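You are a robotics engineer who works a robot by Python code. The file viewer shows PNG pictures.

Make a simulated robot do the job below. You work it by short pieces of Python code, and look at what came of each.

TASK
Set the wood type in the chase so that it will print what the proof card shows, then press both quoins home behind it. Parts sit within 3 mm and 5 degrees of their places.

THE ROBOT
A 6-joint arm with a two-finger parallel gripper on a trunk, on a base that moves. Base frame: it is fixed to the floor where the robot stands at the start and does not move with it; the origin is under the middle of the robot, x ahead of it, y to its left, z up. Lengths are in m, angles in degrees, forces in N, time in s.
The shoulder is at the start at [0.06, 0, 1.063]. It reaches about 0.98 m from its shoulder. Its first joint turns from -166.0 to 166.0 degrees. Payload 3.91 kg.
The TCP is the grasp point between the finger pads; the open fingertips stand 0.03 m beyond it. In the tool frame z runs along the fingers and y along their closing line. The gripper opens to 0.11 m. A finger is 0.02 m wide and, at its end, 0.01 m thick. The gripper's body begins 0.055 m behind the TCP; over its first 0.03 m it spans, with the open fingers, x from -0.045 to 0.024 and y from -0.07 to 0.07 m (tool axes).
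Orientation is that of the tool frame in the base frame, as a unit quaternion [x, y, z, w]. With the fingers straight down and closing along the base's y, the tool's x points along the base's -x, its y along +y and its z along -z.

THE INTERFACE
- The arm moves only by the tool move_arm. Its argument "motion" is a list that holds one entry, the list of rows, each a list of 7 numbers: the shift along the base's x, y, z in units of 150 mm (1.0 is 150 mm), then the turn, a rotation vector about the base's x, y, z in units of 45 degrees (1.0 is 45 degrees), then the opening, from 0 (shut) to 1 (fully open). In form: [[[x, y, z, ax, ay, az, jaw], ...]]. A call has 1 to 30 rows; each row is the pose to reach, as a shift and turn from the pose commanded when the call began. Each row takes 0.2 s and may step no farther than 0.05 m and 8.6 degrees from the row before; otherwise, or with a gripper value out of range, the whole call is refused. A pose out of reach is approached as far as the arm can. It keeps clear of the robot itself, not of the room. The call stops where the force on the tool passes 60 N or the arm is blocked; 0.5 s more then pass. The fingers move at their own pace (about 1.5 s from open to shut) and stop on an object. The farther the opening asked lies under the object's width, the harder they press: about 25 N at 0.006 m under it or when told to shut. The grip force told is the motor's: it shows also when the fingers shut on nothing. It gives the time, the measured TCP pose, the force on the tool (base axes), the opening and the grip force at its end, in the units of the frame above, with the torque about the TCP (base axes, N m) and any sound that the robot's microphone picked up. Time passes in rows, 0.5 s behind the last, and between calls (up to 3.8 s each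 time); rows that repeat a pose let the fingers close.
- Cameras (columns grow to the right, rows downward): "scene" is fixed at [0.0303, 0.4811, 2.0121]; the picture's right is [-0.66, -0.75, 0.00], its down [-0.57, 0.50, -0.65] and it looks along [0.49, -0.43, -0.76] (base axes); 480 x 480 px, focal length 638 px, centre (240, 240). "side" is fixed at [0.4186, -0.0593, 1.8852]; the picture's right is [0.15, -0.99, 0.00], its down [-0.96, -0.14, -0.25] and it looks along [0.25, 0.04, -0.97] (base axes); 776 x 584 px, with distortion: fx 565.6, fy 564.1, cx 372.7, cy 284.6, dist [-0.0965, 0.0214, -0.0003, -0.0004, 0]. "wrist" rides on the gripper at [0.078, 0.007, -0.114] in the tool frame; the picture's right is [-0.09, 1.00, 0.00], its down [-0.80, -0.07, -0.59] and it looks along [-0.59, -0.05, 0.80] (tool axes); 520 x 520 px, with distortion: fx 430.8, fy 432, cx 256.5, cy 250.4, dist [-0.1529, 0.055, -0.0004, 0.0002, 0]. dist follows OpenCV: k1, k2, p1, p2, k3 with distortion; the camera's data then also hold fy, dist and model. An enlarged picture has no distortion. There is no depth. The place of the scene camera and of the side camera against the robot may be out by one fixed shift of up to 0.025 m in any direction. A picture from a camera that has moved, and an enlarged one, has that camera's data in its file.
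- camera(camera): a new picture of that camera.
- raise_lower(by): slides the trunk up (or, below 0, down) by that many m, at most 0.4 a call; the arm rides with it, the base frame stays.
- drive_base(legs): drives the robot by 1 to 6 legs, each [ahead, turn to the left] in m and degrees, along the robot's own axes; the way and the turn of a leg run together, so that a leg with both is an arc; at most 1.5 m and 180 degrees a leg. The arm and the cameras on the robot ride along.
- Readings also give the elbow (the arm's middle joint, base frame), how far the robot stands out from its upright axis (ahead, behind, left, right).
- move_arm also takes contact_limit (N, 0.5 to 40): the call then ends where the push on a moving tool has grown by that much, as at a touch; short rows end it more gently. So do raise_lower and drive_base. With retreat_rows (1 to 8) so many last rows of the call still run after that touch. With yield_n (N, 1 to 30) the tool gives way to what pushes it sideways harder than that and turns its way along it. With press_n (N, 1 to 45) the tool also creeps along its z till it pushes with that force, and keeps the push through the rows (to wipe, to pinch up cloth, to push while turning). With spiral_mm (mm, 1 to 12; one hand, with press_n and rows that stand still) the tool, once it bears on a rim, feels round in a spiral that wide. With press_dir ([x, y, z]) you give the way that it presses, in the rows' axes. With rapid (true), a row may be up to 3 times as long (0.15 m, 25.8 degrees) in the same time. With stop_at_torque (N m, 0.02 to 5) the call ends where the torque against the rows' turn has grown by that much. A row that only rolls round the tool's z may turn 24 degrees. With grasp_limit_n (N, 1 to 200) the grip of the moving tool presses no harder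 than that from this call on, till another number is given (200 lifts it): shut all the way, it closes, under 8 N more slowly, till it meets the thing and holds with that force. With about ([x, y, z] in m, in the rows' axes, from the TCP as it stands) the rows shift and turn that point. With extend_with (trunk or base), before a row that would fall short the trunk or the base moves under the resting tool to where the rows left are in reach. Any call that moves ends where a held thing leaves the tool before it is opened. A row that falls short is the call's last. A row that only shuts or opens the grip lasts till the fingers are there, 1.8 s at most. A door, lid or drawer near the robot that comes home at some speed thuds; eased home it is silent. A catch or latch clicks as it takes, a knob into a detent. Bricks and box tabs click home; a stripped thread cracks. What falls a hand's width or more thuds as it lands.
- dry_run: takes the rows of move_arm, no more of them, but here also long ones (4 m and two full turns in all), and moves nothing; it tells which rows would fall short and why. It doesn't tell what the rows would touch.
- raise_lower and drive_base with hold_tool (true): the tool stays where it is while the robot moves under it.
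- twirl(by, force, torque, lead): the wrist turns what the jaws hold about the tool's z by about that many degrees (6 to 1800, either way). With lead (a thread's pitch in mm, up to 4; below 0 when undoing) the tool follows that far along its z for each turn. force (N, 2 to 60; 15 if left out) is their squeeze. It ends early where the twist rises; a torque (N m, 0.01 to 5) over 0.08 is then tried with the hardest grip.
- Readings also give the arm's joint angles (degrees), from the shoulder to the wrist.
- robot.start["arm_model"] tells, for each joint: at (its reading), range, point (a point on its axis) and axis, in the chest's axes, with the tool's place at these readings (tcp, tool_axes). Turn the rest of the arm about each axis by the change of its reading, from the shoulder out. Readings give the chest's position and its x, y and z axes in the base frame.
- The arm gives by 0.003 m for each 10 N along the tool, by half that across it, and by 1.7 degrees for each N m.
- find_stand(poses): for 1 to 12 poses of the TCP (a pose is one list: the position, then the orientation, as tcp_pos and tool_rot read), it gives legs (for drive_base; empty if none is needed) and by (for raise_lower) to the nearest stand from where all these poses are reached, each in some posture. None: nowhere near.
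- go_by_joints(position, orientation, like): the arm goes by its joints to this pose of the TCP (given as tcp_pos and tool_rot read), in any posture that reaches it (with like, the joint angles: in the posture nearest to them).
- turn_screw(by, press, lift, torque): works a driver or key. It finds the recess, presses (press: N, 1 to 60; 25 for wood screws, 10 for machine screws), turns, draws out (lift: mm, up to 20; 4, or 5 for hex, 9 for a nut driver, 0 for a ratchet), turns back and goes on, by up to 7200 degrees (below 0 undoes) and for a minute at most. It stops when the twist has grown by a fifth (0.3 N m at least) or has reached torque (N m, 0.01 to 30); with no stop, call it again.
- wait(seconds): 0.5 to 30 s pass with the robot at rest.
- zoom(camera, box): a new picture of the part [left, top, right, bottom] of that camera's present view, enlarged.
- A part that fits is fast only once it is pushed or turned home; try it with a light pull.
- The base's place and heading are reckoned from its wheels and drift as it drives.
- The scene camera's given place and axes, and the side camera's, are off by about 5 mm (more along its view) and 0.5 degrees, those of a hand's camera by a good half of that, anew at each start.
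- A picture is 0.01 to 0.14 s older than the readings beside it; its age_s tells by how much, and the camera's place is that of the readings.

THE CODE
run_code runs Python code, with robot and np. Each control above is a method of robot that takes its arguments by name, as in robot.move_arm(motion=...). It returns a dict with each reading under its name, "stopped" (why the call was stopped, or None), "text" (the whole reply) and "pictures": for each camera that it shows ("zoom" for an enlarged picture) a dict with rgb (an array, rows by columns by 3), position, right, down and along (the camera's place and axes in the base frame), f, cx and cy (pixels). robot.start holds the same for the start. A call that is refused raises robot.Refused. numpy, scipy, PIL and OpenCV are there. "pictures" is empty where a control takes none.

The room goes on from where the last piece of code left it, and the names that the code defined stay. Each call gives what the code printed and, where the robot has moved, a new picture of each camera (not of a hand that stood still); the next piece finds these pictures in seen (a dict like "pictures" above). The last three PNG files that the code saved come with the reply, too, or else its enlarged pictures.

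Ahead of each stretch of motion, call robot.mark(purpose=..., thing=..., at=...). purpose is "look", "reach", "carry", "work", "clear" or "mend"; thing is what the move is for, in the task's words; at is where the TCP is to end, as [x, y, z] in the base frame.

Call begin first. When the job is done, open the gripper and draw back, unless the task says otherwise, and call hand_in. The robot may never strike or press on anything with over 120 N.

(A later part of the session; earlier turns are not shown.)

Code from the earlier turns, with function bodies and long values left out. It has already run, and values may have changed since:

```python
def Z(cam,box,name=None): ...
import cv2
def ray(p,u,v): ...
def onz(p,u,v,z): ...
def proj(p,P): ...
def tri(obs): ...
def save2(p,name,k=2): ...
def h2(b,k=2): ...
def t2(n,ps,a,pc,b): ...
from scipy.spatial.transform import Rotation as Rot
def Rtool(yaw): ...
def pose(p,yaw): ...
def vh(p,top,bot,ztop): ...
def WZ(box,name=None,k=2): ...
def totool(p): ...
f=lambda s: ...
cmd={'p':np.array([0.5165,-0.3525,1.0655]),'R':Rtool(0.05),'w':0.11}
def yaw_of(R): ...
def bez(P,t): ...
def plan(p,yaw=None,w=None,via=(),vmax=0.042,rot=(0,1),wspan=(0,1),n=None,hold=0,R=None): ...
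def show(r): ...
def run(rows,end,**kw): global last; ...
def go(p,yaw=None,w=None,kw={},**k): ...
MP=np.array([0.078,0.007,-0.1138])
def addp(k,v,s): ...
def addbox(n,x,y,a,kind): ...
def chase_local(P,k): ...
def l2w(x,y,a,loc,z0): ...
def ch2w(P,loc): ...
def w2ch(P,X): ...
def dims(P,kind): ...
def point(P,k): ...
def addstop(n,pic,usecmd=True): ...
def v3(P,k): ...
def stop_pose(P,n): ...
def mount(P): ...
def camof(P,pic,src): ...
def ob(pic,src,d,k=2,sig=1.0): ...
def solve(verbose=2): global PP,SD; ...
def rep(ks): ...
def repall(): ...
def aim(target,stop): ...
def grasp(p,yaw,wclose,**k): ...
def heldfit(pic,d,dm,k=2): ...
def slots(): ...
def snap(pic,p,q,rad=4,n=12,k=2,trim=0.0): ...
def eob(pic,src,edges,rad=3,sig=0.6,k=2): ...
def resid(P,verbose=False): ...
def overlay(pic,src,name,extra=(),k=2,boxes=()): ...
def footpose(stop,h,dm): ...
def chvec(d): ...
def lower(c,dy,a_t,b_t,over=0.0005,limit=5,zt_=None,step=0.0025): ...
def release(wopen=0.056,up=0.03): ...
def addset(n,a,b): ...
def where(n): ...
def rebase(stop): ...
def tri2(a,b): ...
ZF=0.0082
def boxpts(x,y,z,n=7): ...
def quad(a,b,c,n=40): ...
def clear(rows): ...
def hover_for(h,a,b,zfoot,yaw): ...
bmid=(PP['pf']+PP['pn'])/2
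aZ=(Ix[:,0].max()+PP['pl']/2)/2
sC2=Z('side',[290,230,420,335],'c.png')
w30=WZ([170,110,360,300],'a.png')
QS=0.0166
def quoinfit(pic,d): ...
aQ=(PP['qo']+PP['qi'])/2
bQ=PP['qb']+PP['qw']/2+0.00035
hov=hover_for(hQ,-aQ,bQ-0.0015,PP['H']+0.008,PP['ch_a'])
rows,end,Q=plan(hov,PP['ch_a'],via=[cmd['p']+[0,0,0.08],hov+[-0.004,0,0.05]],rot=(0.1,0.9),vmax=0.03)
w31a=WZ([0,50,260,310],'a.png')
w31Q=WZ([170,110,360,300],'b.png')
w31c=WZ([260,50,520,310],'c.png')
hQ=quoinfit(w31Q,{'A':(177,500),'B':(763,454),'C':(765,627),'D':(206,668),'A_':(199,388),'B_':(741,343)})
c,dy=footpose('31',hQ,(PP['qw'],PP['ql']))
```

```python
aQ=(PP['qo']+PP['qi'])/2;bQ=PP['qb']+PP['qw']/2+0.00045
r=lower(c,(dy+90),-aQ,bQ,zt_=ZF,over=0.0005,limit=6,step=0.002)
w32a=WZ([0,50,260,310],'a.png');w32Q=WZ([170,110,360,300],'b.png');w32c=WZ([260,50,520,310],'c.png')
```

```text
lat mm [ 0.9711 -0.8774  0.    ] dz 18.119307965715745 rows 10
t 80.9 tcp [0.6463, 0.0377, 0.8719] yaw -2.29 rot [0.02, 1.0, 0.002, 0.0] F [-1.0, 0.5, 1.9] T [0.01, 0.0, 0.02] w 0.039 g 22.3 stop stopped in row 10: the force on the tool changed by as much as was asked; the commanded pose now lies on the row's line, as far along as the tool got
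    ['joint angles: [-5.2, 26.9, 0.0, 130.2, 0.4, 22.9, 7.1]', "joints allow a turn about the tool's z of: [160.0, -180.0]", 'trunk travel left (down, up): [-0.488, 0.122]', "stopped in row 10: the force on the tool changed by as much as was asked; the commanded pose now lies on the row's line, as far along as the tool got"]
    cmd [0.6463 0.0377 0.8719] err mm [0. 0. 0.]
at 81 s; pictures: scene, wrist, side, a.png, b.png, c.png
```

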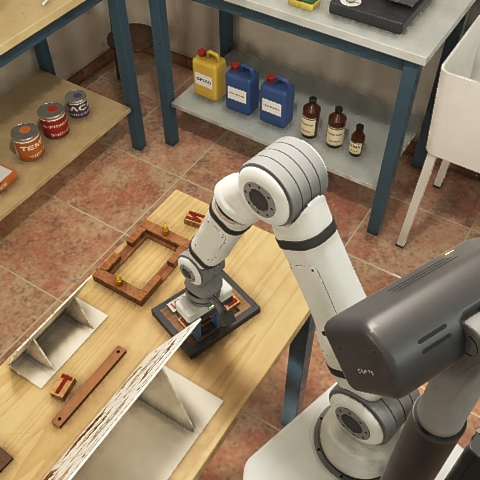

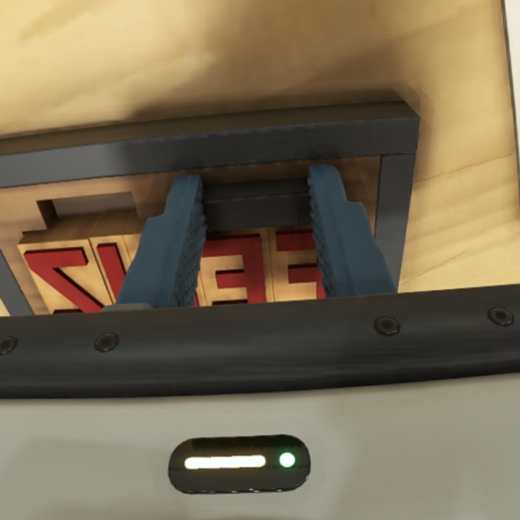

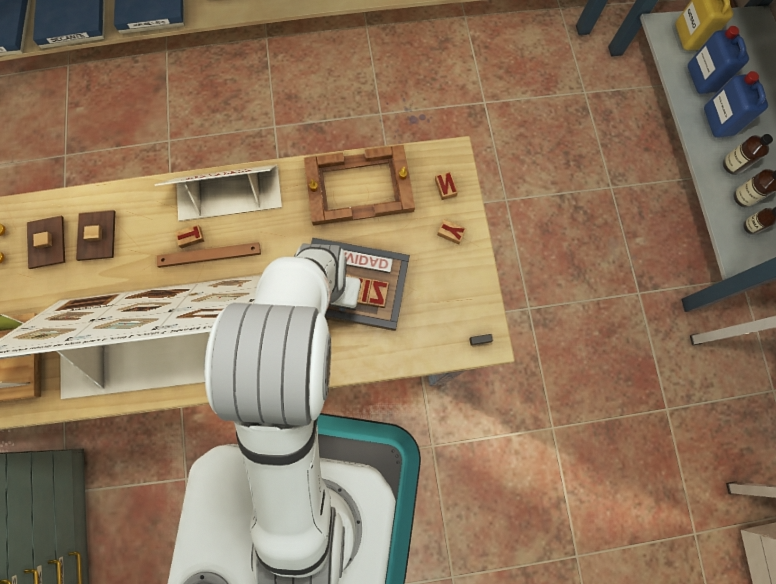

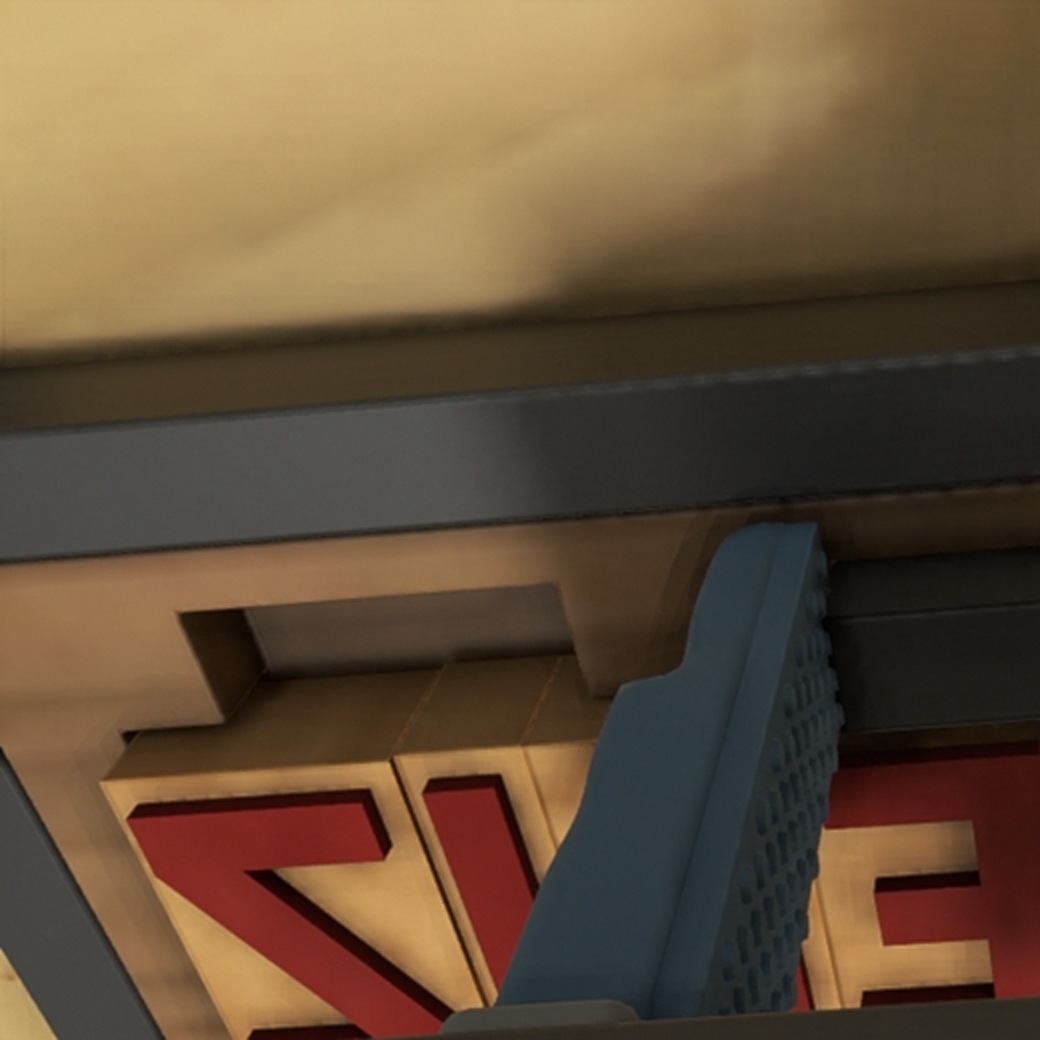

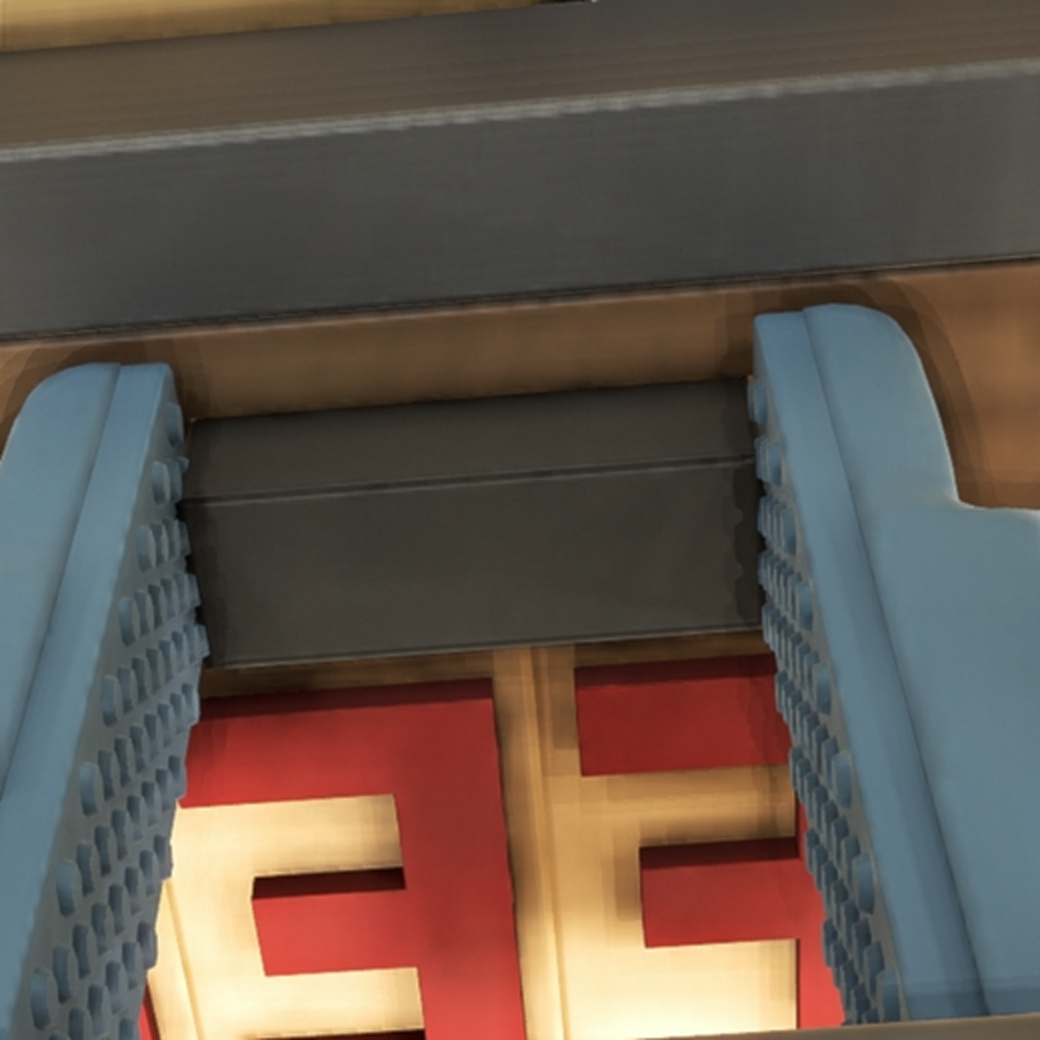

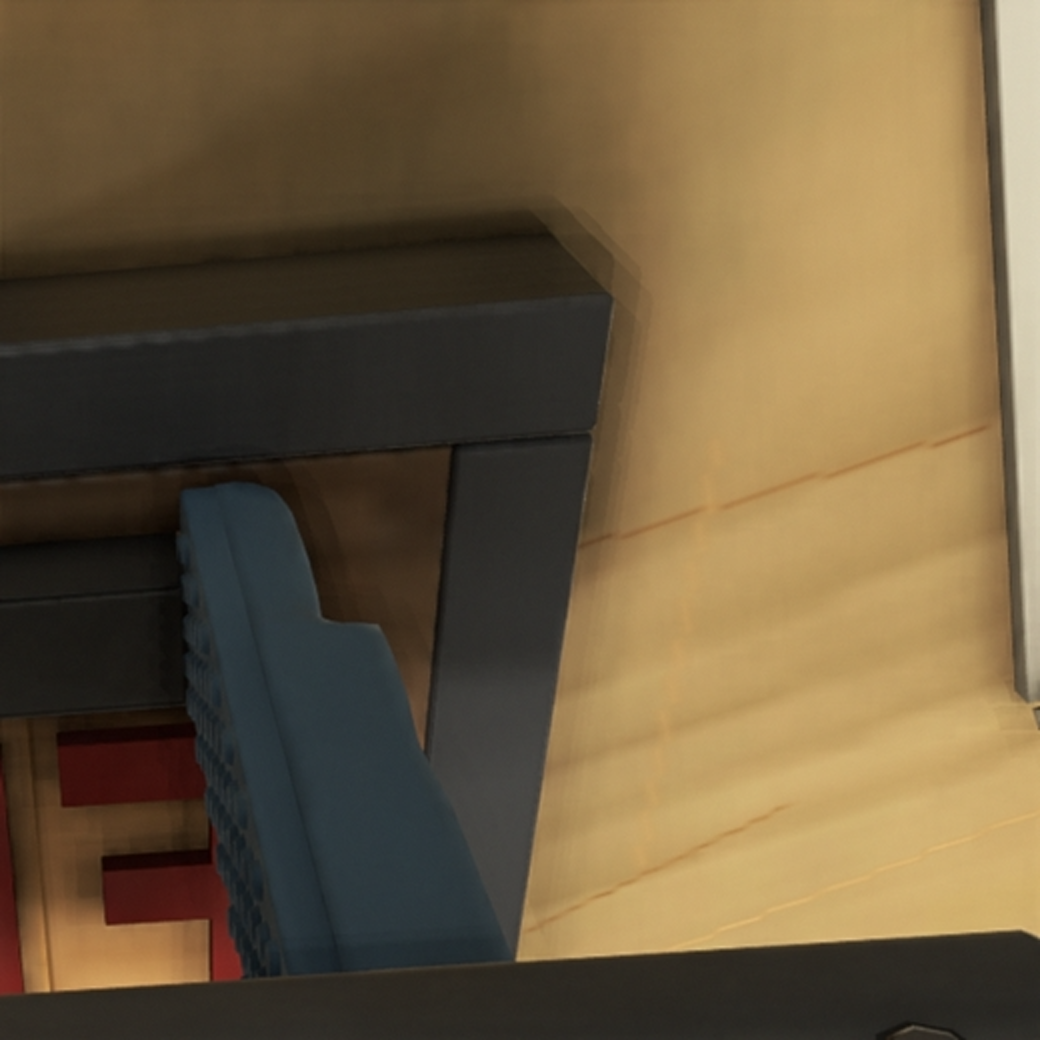

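```python
addstop('32',w32a,False)
ob(w32a,'32',{'q2R':(175,612),'q2L':(560,582),'q2Rt':(222,723),'mR':(592,697),'pNR':(121,732),'sZ3':(102,782),'sZ4':(390,759)})
ob(w32c,'32',{'NL':(613,296)})
eob(w32c,'32',{('NL','FL'):((591,450),(519,950))})
solve(3)
c,dy=footpose('32',hQ,(PP['qw'],PP['ql']))
robot.mark(purpose="work",thing="quoin",at=(cmd['p']-[0,0,0.001]).tolist())
still=[0,0,0,0,0,0,cmd['w']/0.11]
r=run([still]*7,dict(cmd),press_n=25);print(r['text'])
w33a=WZ([0,50,260,310],'a.png');w33Q=WZ([170,110,360,300],'b.png');w33c=WZ([260,50,520,310],'c.png')
```

```text
cost 205.8 n 1218
foot corners in chase mm
 [[-14.564  -52.1513   9.1295]
 [-54.4105 -52.26     9.2518]
 [-54.4485 -38.3817   9.2048]
 [-14.602  -38.273    9.0824]] 
 centre [-34.5062 -45.2665   9.1671] yaw off -89.84 | pocket a ±67.74 b -38.61..10.56 rim 18.41 floor 6.04
t 82.6 tcp [0.6463, 0.0384, 0.8708] yaw -2.06 rot [0.018, 1.0, 0.002, 0.001] F [-2.7, 5.0, 21.9] T [0.0, 0.09, 0.02] w 0.039 g 21.9 stop None
    ['mean force: [-1.96, 4.88, 20.61]', 'joint angles: [-5.2, 27.2, 0.0, 130.1, 0.6, 22.6, 6.9]', "joints allow a turn about the tool's z of: [160.0, -180.0]", 'trunk travel left (down, up): [-0.488, 0.122]', 'heard: snap']
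    cmd [0.6463 0.0377 0.8719] err mm [ 0.   0.7 -1.1]
time: 82.6
tcp_pos: [0.6463, 0.0384, 0.8708]
tool_rot: [0.018, 1.0, 0.002, 0.001]
contact_force: [-2.7, 5.0, 21.9]
mean force: [-1.96, 4.88, 20.61]
torque: [0.0, 0.09, 0.02]
gripper_width: 0.039
grip_force: 21.9
joint angles: [-5.2, 27.2, 0.0, 130.1, 0.6, 22.6, 6.9]
elbow: [0.4731, 0.0164, 1.4]
joints allow a turn about the tool's z of: [160.0, -180.0]
trunk travel left (down, up): [-0.488, 0.122]
robot x, y, heading: [0.1947, 0.0015, 0.3]
stands out: [0.5, 0.26, 0.263, 0.263]
chest position: [0.1933, 0.0013, 1.0635]
chest axes: [[1.0, 0.0015, 0.0012], [-0.0015, 1.0, -0.0003], [-0.0012, 0.0003, 1.0]]
heard: snap
at 83 s; pictures: scene, wrist, side, a.png, b.png, c.png
```

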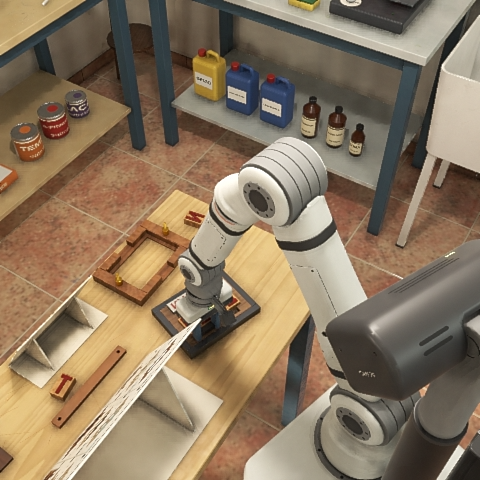

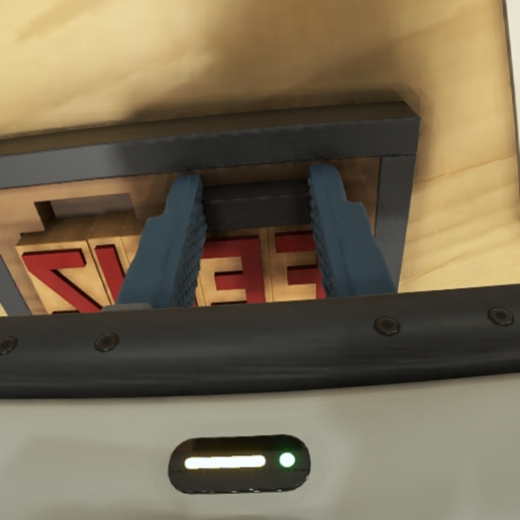

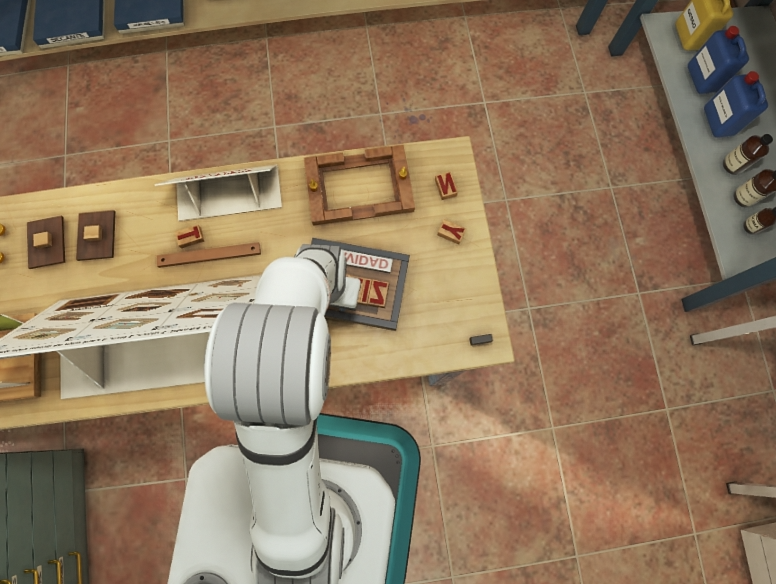

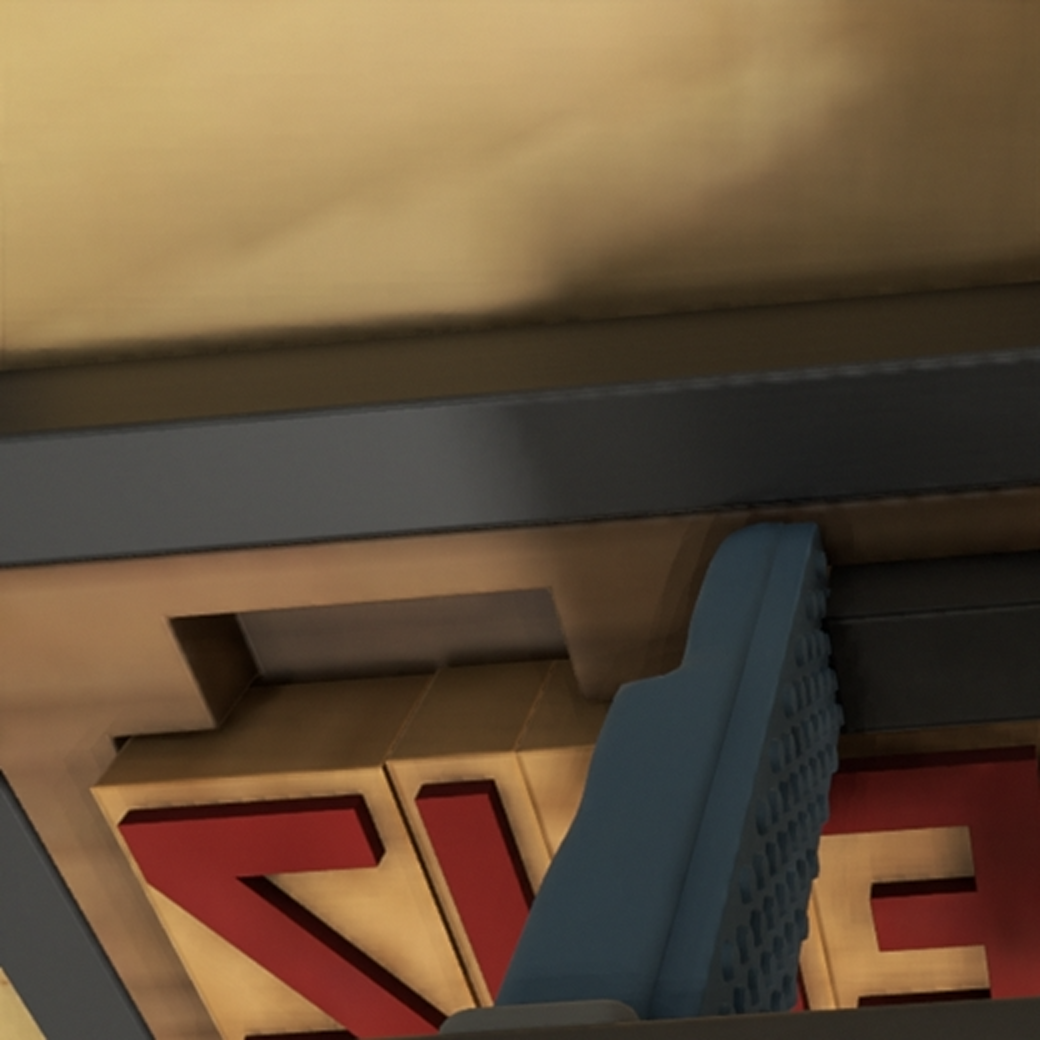

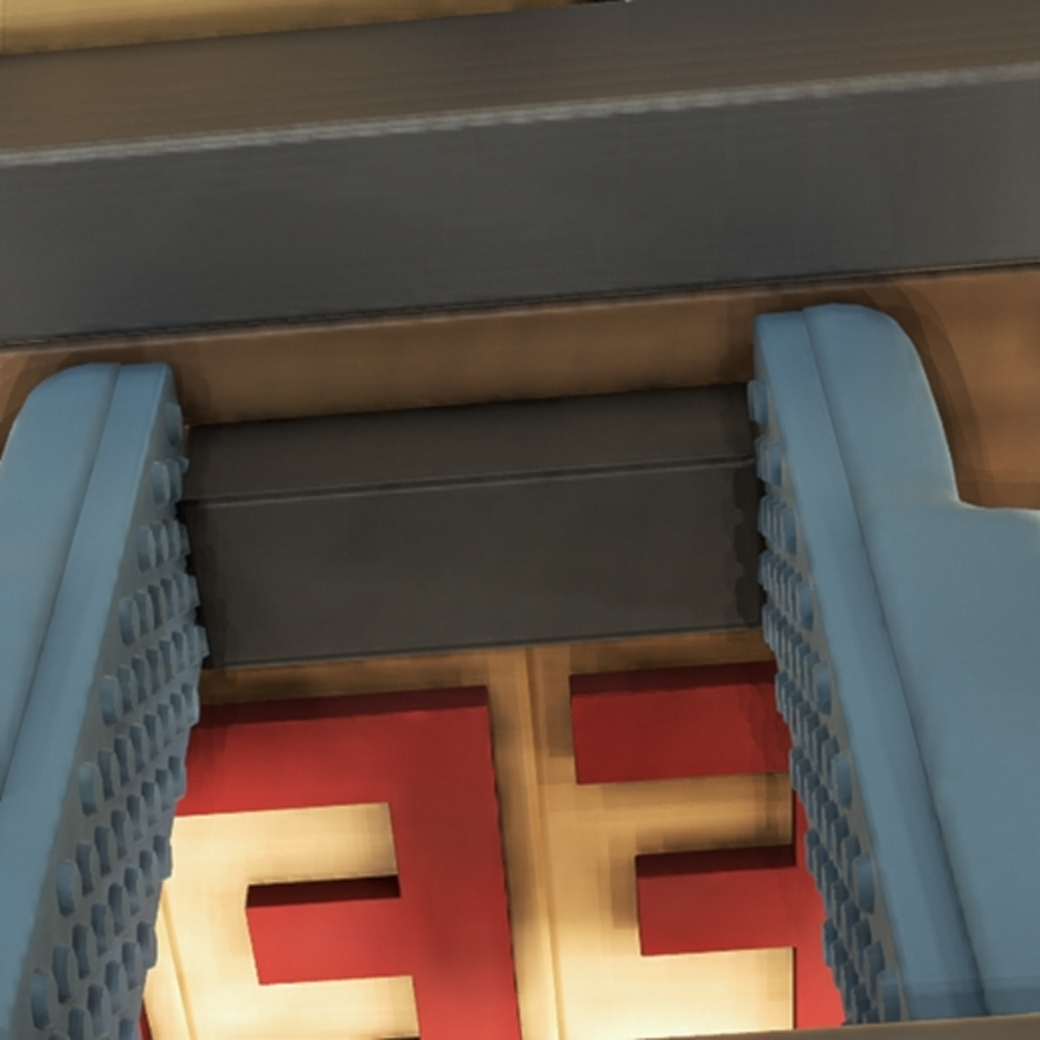

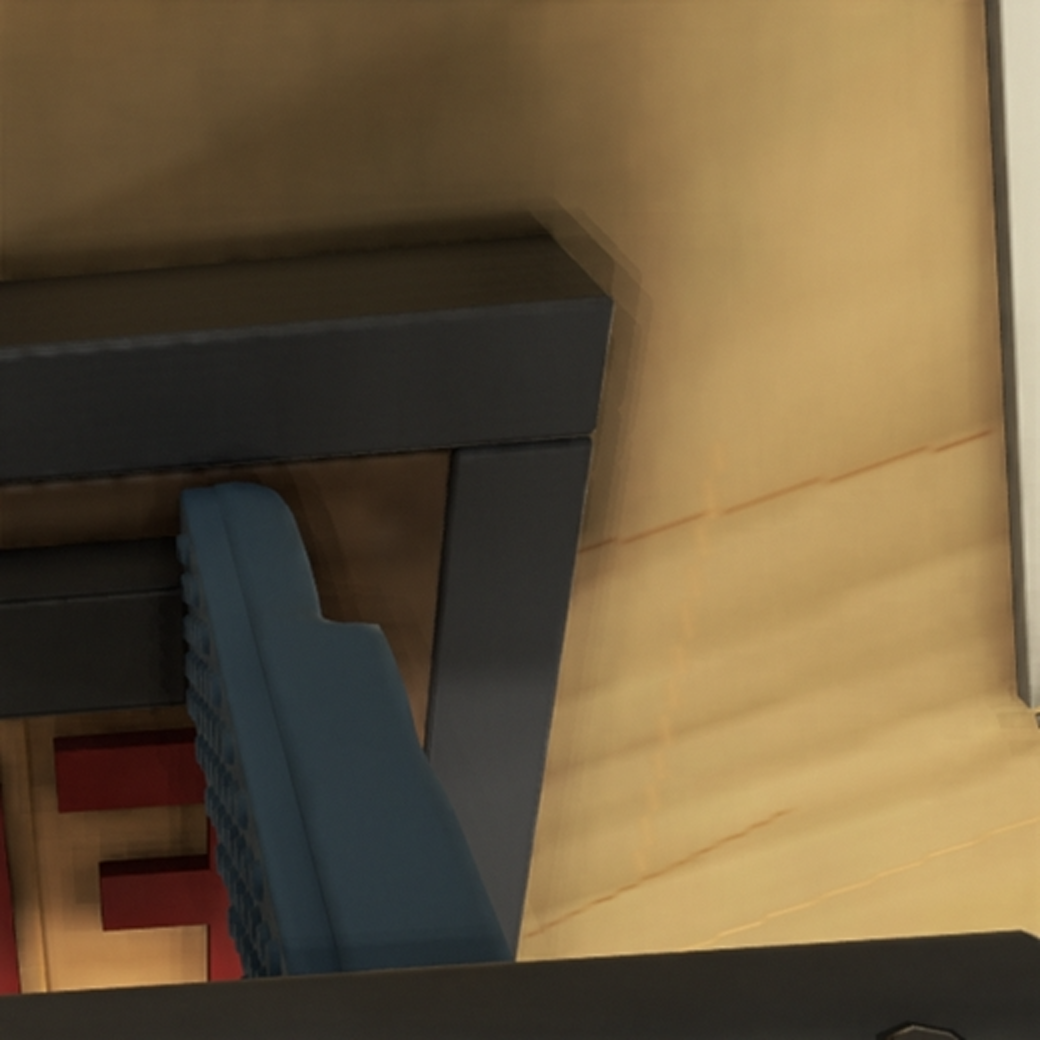

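```python
robot.mark(purpose="work",thing="quoin",at=[0.6463,0.0384,0.871])
zs=[0.002,0.004,0.0055,0.0065,0.0072,0.0078,0.0078,0.0078]
rows=[[0,0,z_/0.15,0,0,0,cmd['w']/0.11] for z_ in zs]
r=run(rows,dict(cmd),contact_limit=27)
w34Q=WZ([170,110,360,300],'a.png')
```

```text
t 84.4 tcp [0.6463, 0.0384, 0.8708] yaw -2.06 rot [0.018, 1.0, 0.002, 0.0] F [0.1, 4.9, 3.4] T [0.05, -0.02, 0.03] w 0.039 g 22.4 stop None
    ['mean force: [-0.03, 4.68, 2.92]', 'joint angles: [-5.2, 27.1, 0.0, 130.3, 0.7, 22.6, 6.7]', "joints allow a turn about the tool's z of: [160.0, -180.0]", 'trunk travel left (down, up): [-0.488, 0.122]']
    cmd [0.6463 0.0377 0.8719] err mm [ 0.   0.7 -1.1]
at 84 s; pictures: scene, wrist, side, a.png
```

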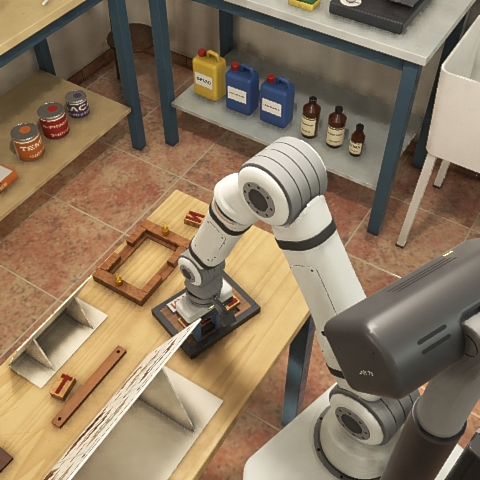

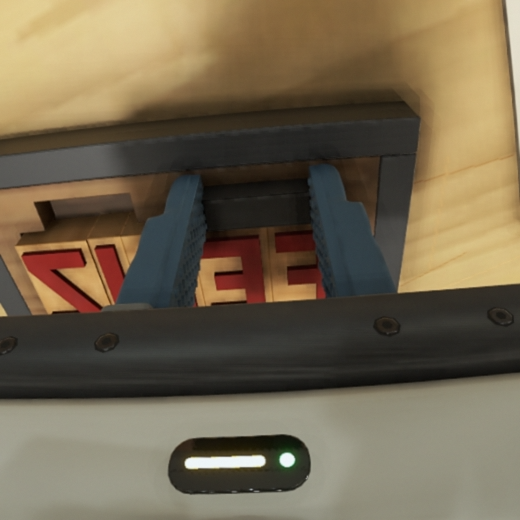

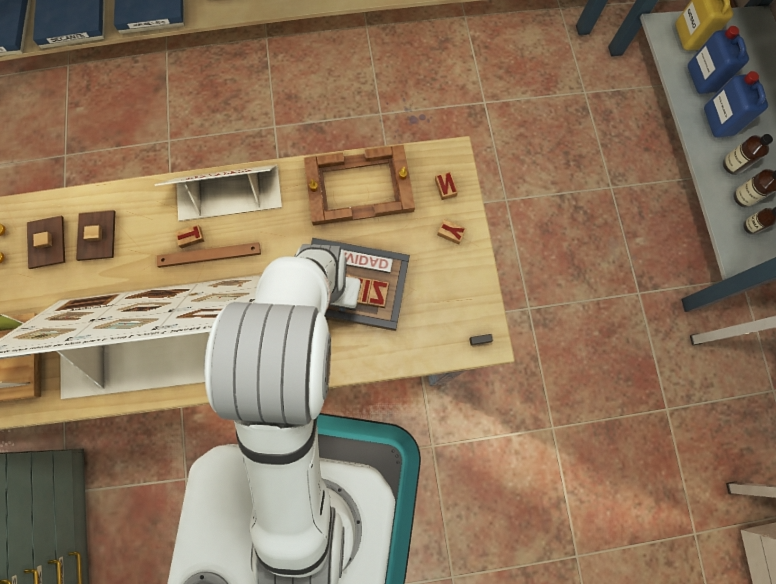

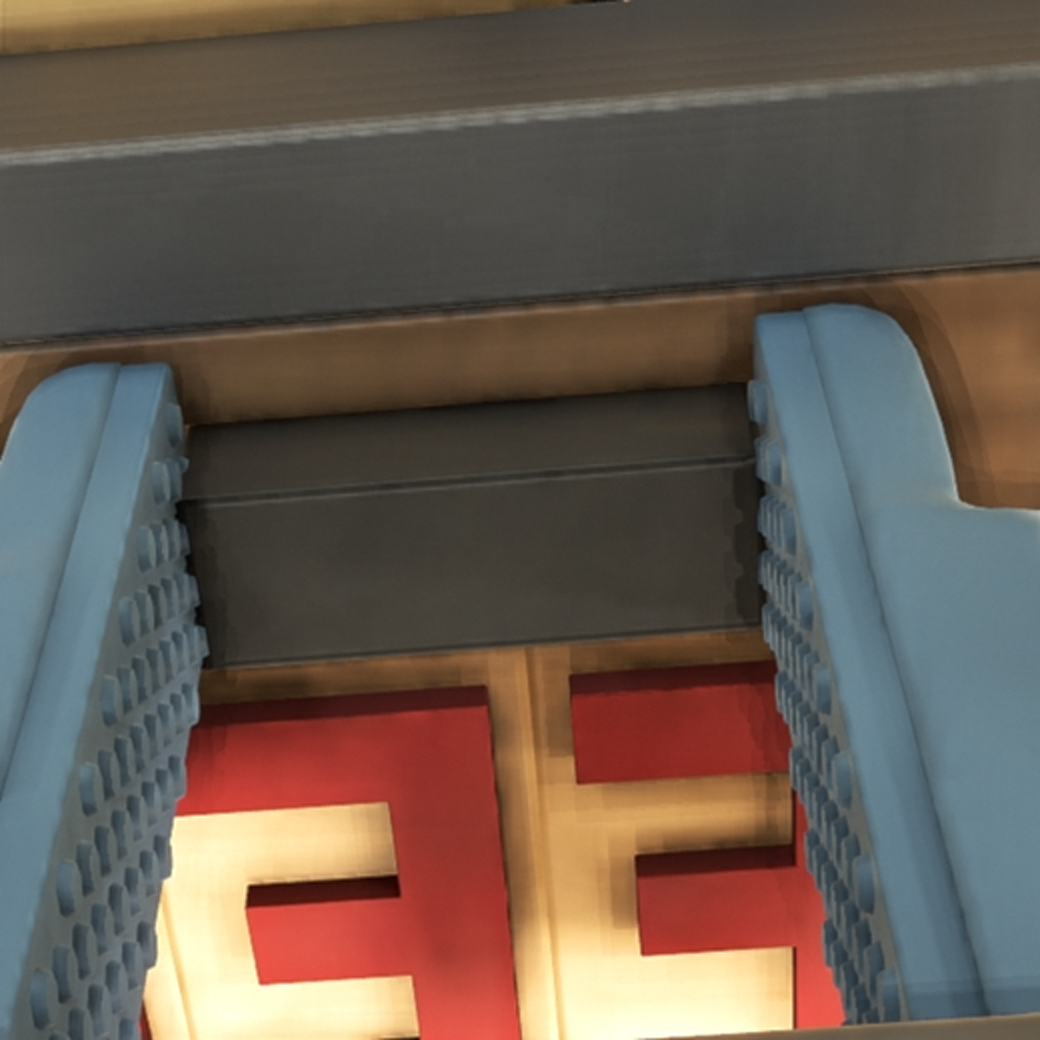

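```python
rows=[[0,0.0006*min(1,z_/0.002)/0.15,z_/0.15,0,0,0,cmd['w']/0.11] for z_ in(0.001,0.002,0.0028,0.0028,0.0028)]
r=run(rows,dict(cmd))
w35Q=WZ([170,110,360,300],'a.png')
```

```text
t 85.5 tcp [0.6464, 0.0385, 0.8708] yaw -2.06 rot [0.018, 1.0, 0.002, 0.0] F [0.0, 0.0, -5.7] T [-0.01, -0.03, 0.03] w 0.039 g 22.5 stop None
    ['mean force: [-0.63, 0.44, -5.95]', 'joint angles: [-5.3, 27.0, 0.0, 130.3, 0.4, 22.6, 7.1]', "joints allow a turn about the tool's z of: [160.0, -180.0]", 'trunk travel left (down, up): [-0.488, 0.122]']
    cmd [0.6463 0.0377 0.8719] err mm [ 0.1  0.8 -1.1]
at 86 s; pictures: scene, wrist, side, a.png
```

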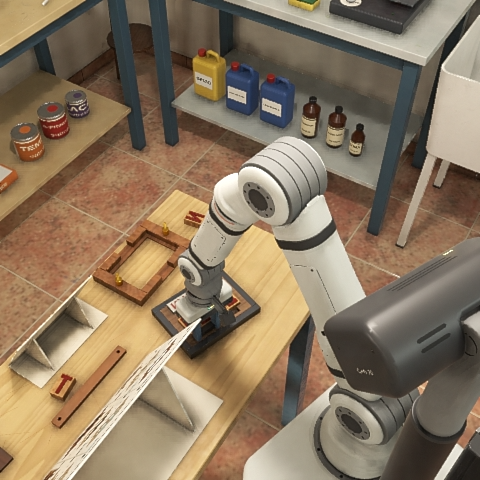

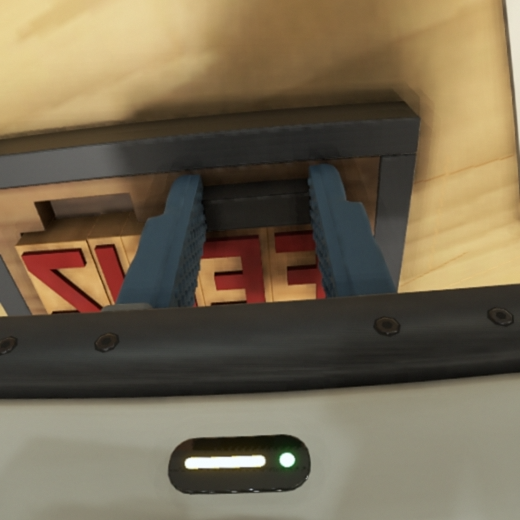

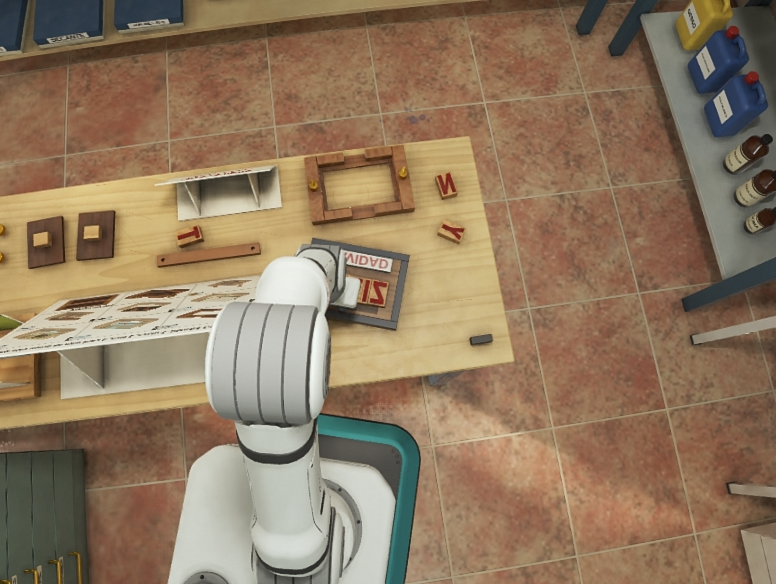

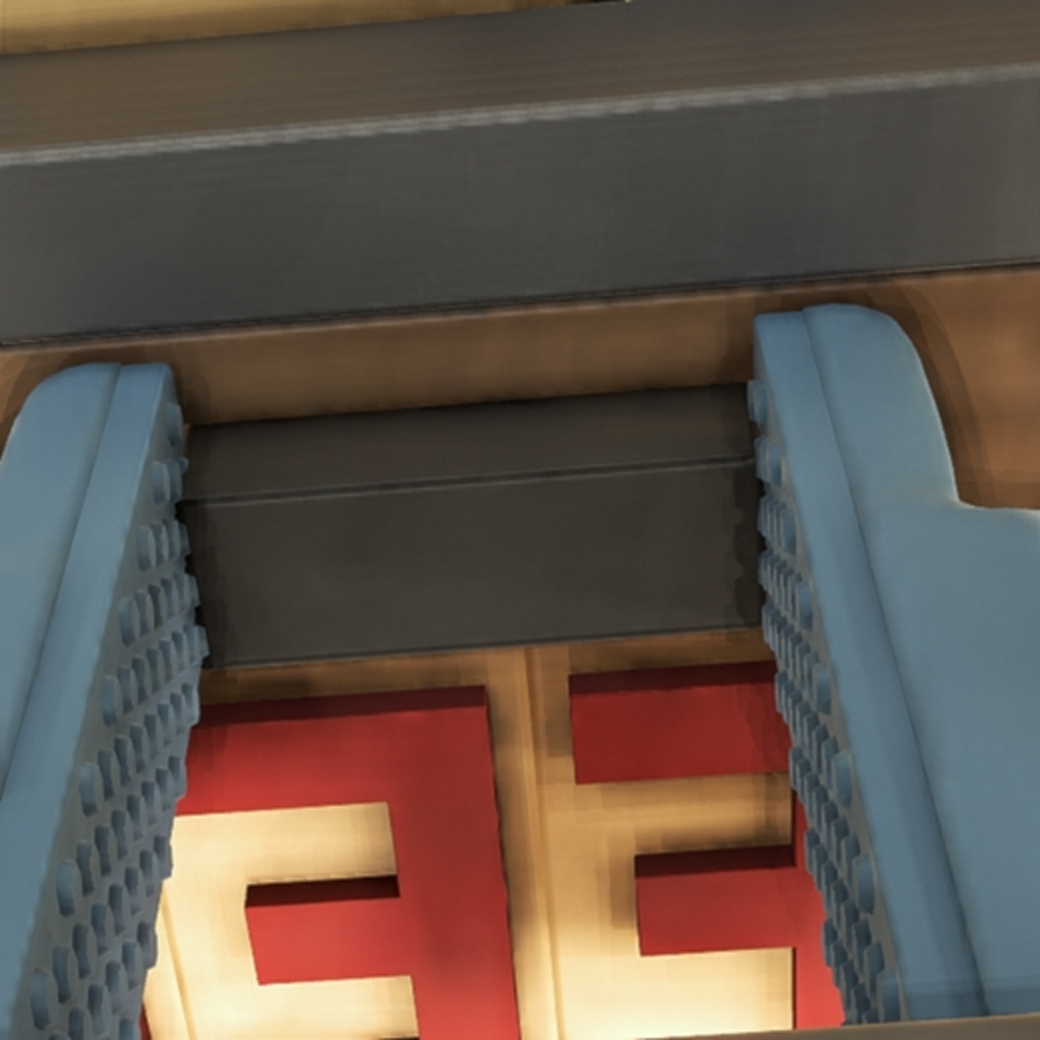

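```python
cmd['p']=np.array([0.6464,0.0385,0.8725])
robot.mark(purpose="clear",thing="quoin",at=(cmd['p']+[0,0,0.03]).tolist())
r=release(0.050)
w36=WZ([110,50,410,310],'a.png')
cmd['p']=(np.array(r['tcp_pos'])+w36['position']-Rot.from_quat(r['tool_rot']).apply(MP)+cmd['p'])/3
yQ=PP['Qb_a'];xQ=Rtool(yQ).apply([1,0,0])
tgt=np.array([PP['Qb_x'],PP['Qb_y'],0.887])+0.0038*xQ
rows,end,Q=plan(tgt,yQ,0.056,via=[cmd['p']+[0,-0.01,0.025],tgt+[0,0,0.05]],vmax=0.038,rot=(0.15,0.9))
robot.mark(purpose="reach",thing="quoin",at=[tgt[0],tgt[1],0.863])
r=run(rows,end)
w37=WZ([160,90,380,310],'b.png');sC3=Z('side',[290,230,420,335],'c.png')
```

```text
t 87.4 tcp [0.6471, 0.0383, 0.9017] yaw -2.52 rot [0.022, 1.0, 0.002, 0.0] F [-0.4, 0.1, -0.3] T [-0.02, -0.02, -0.01] w 0.0499 g 0.1 stop None
    ['joint angles: [-5.2, 22.7, 0.0, 129.8, 0.3, 27.4, 7.6]', "joints allow a turn about the tool's z of: [160.0, -180.0]", 'trunk travel left (down, up): [-0.488, 0.122]']
    cmd [0.6464 0.0385 0.9025] err mm [ 0.7 -0.2 -0.8]
t 90.4 tcp [0.6176, -0.2532, 0.8872] yaw 17.02 rot [-0.148, 0.989, 0.0, 0.001] F [-0.5, 0.1, 0.1] T [0.0, 0.03, 0.03] w 0.0564 g 0.0 stop None
    ['joint angles: [35.1, 28.9, 0.0, 121.5, 0.1, 29.5, -52.1]', "joints allow a turn about the tool's z of: [220.0, -120.0]", 'trunk travel left (down, up): [-0.488, 0.122]']
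    cmd [ 0.6165 -0.253   0.887 ] err mm [ 1.0582 -0.2278  0.2   ]
at 90 s; pictures: scene, wrist, side, a.png, b.png, c.png
```

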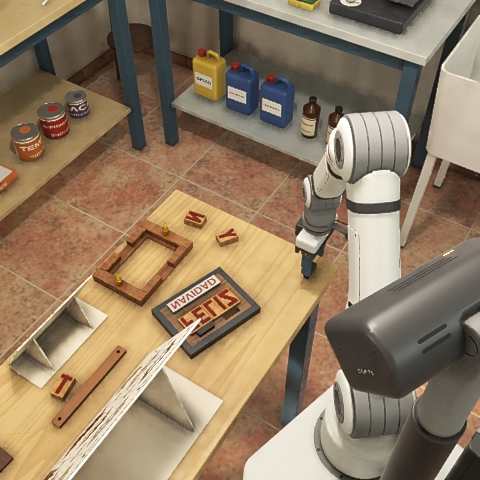

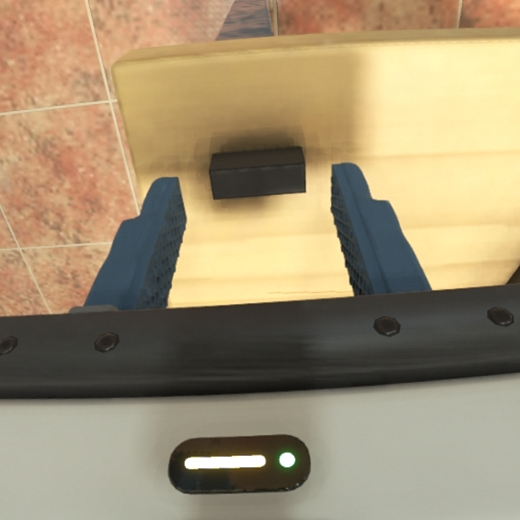

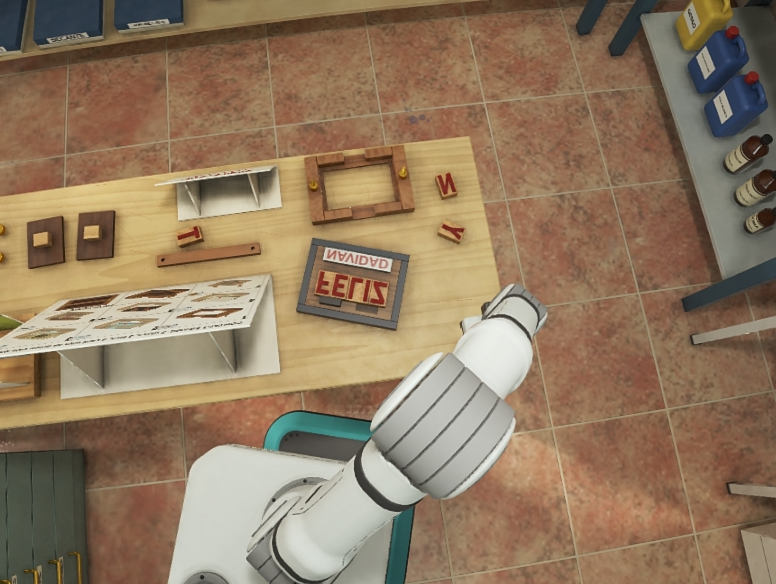

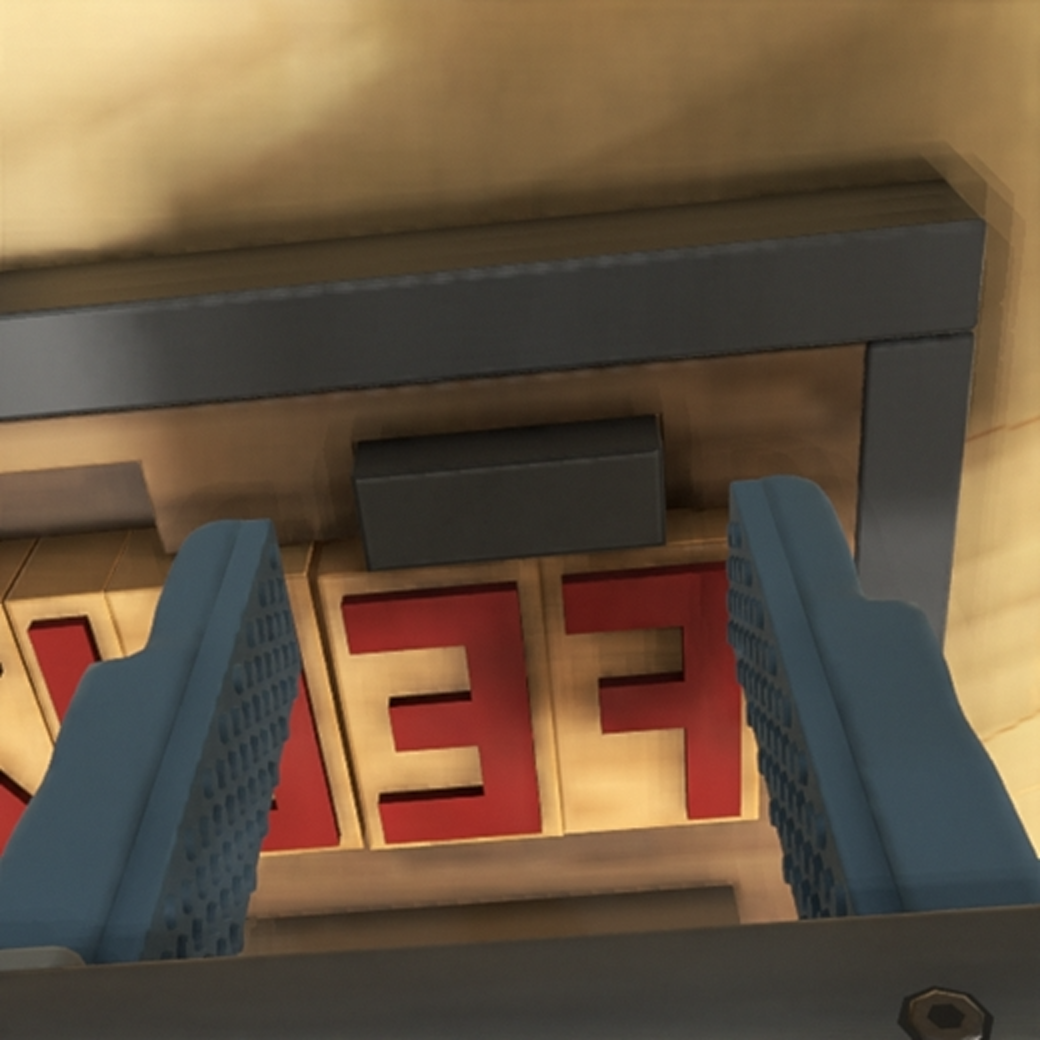

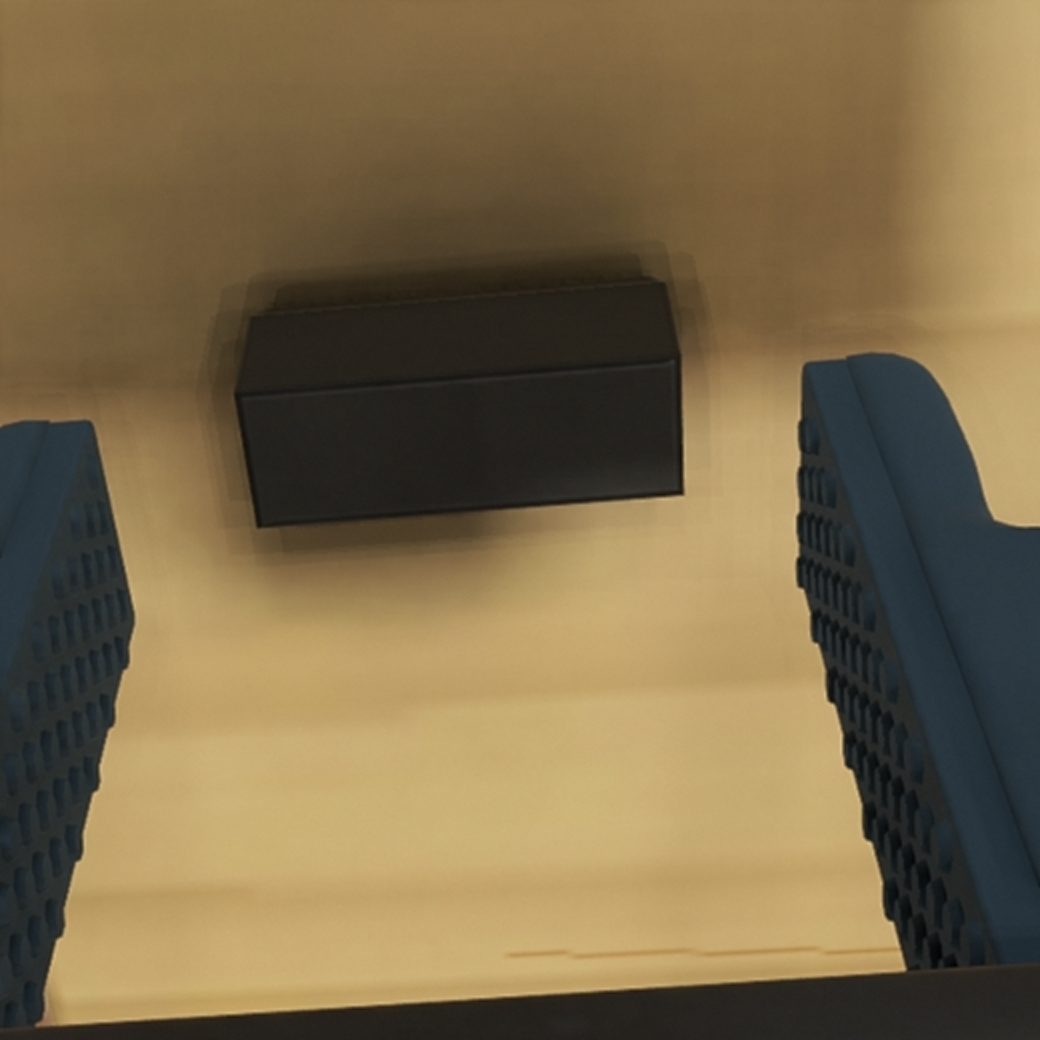

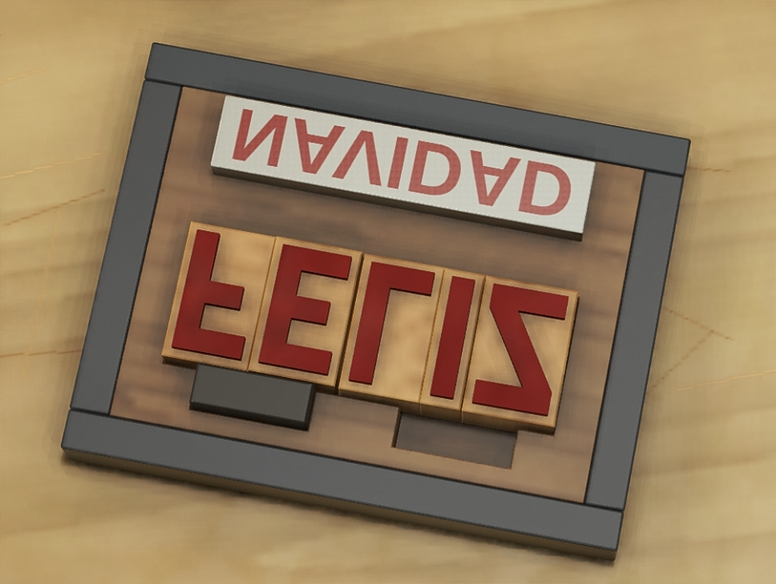

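```python
g2=cv2.cvtColor(sC2['rgb'],cv2.COLOR_RGB2GRAY).astype(np.float32);g3=cv2.cvtColor(sC3['rgb'],cv2.COLOR_RGB2GRAY).astype(np.float32)
def shift(ga,gb,box):
    x0,y0,x1,y1=box;res=cv2.matchTemplate(gb[y0-12:y1+12,x0-12:x1+12],ga[y0:y1,x0:x1],cv2.TM_CCOEFF_NORMED)
    res=cv2.resize(res,None,fx=10,fy=10,interpolation=cv2.INTER_CUBIC);j,i=np.unravel_index(res.argmax(),res.shape)
    d=np.array([(i+.5)/10-.5-12,(j+.5)/10-.5-12]);cs=camof(PP,sC2,'side');m=np.array([(x0+x1)/2,(y0+y1)/2])
    return ((w2ch(PP,onz(cs,*(m+d),0.849))-w2ch(PP,onz(cs,*m,0.849)))*1000)[:2]
BX=dict(NAV=(230,105,570,220),corner=(130,25,200,100),corner2=(580,500,640,568),F=(172,228,248,356),E=(268,250,338,370),L=(352,262,415,380),I=(428,278,468,392),Z=(478,290,556,410))
for k,b in BX.items(): print(k,shift(g2,g3,b))
addstop('37',w37,False)
ob(w37,'37',{'Qb3':(235,394),'Qb4':(681,355),'Qb1':(684,494),'Qb2':(257,528)})
solve(3);rep(['ql','qw','qh','zt','Qb_x','Qb_y','Qb_a'])
h=quoinfit(w37,{'A':(235,394),'B':(681,355),'C':(684,494),'D':(257,528),'A_':(251,318),'B_':(664,283)})
p,Rt=stop_pose(PP,'37');m=Rt.inv().apply(np.array([PP['Qb_x'],PP['Qb_y'],PP['zt']])-p);print('model foot in tool',m*1000,yaw_of(Rt))
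```

```text
NAV [ 0.1088 -0.1074]
corner [ 0.0673 -0.2291]
corner2 [ 0.2221 -0.0094]
F [ 0.1573 -0.1671]
E [ 0.1819 -0.1261]
L [1.3011 0.1585]
I [1.3464 0.4518]
Z [ 1.0426 -0.1387]
cost 207.4 n 1238
ql=39.86±0.10  qw=13.88±0.08  qh=19.88±0.21  zt=820.53±0.43  Qb_x=620.20±0.28  Qb_y=-251.90±0.29  Qb_a=17.08±0.17
held foot centre mm [-3.9713  0.3165 63.3829] rot [ 0.1571 -0.3553 -0.1228] res 0.49
  virtual foot [-3.9917  0.3075 66.6635]
model foot in tool [-3.7177  0.3604 66.454 ] 17.001977463643815
at 90 s; pictures: none, as the robot has not moved
```

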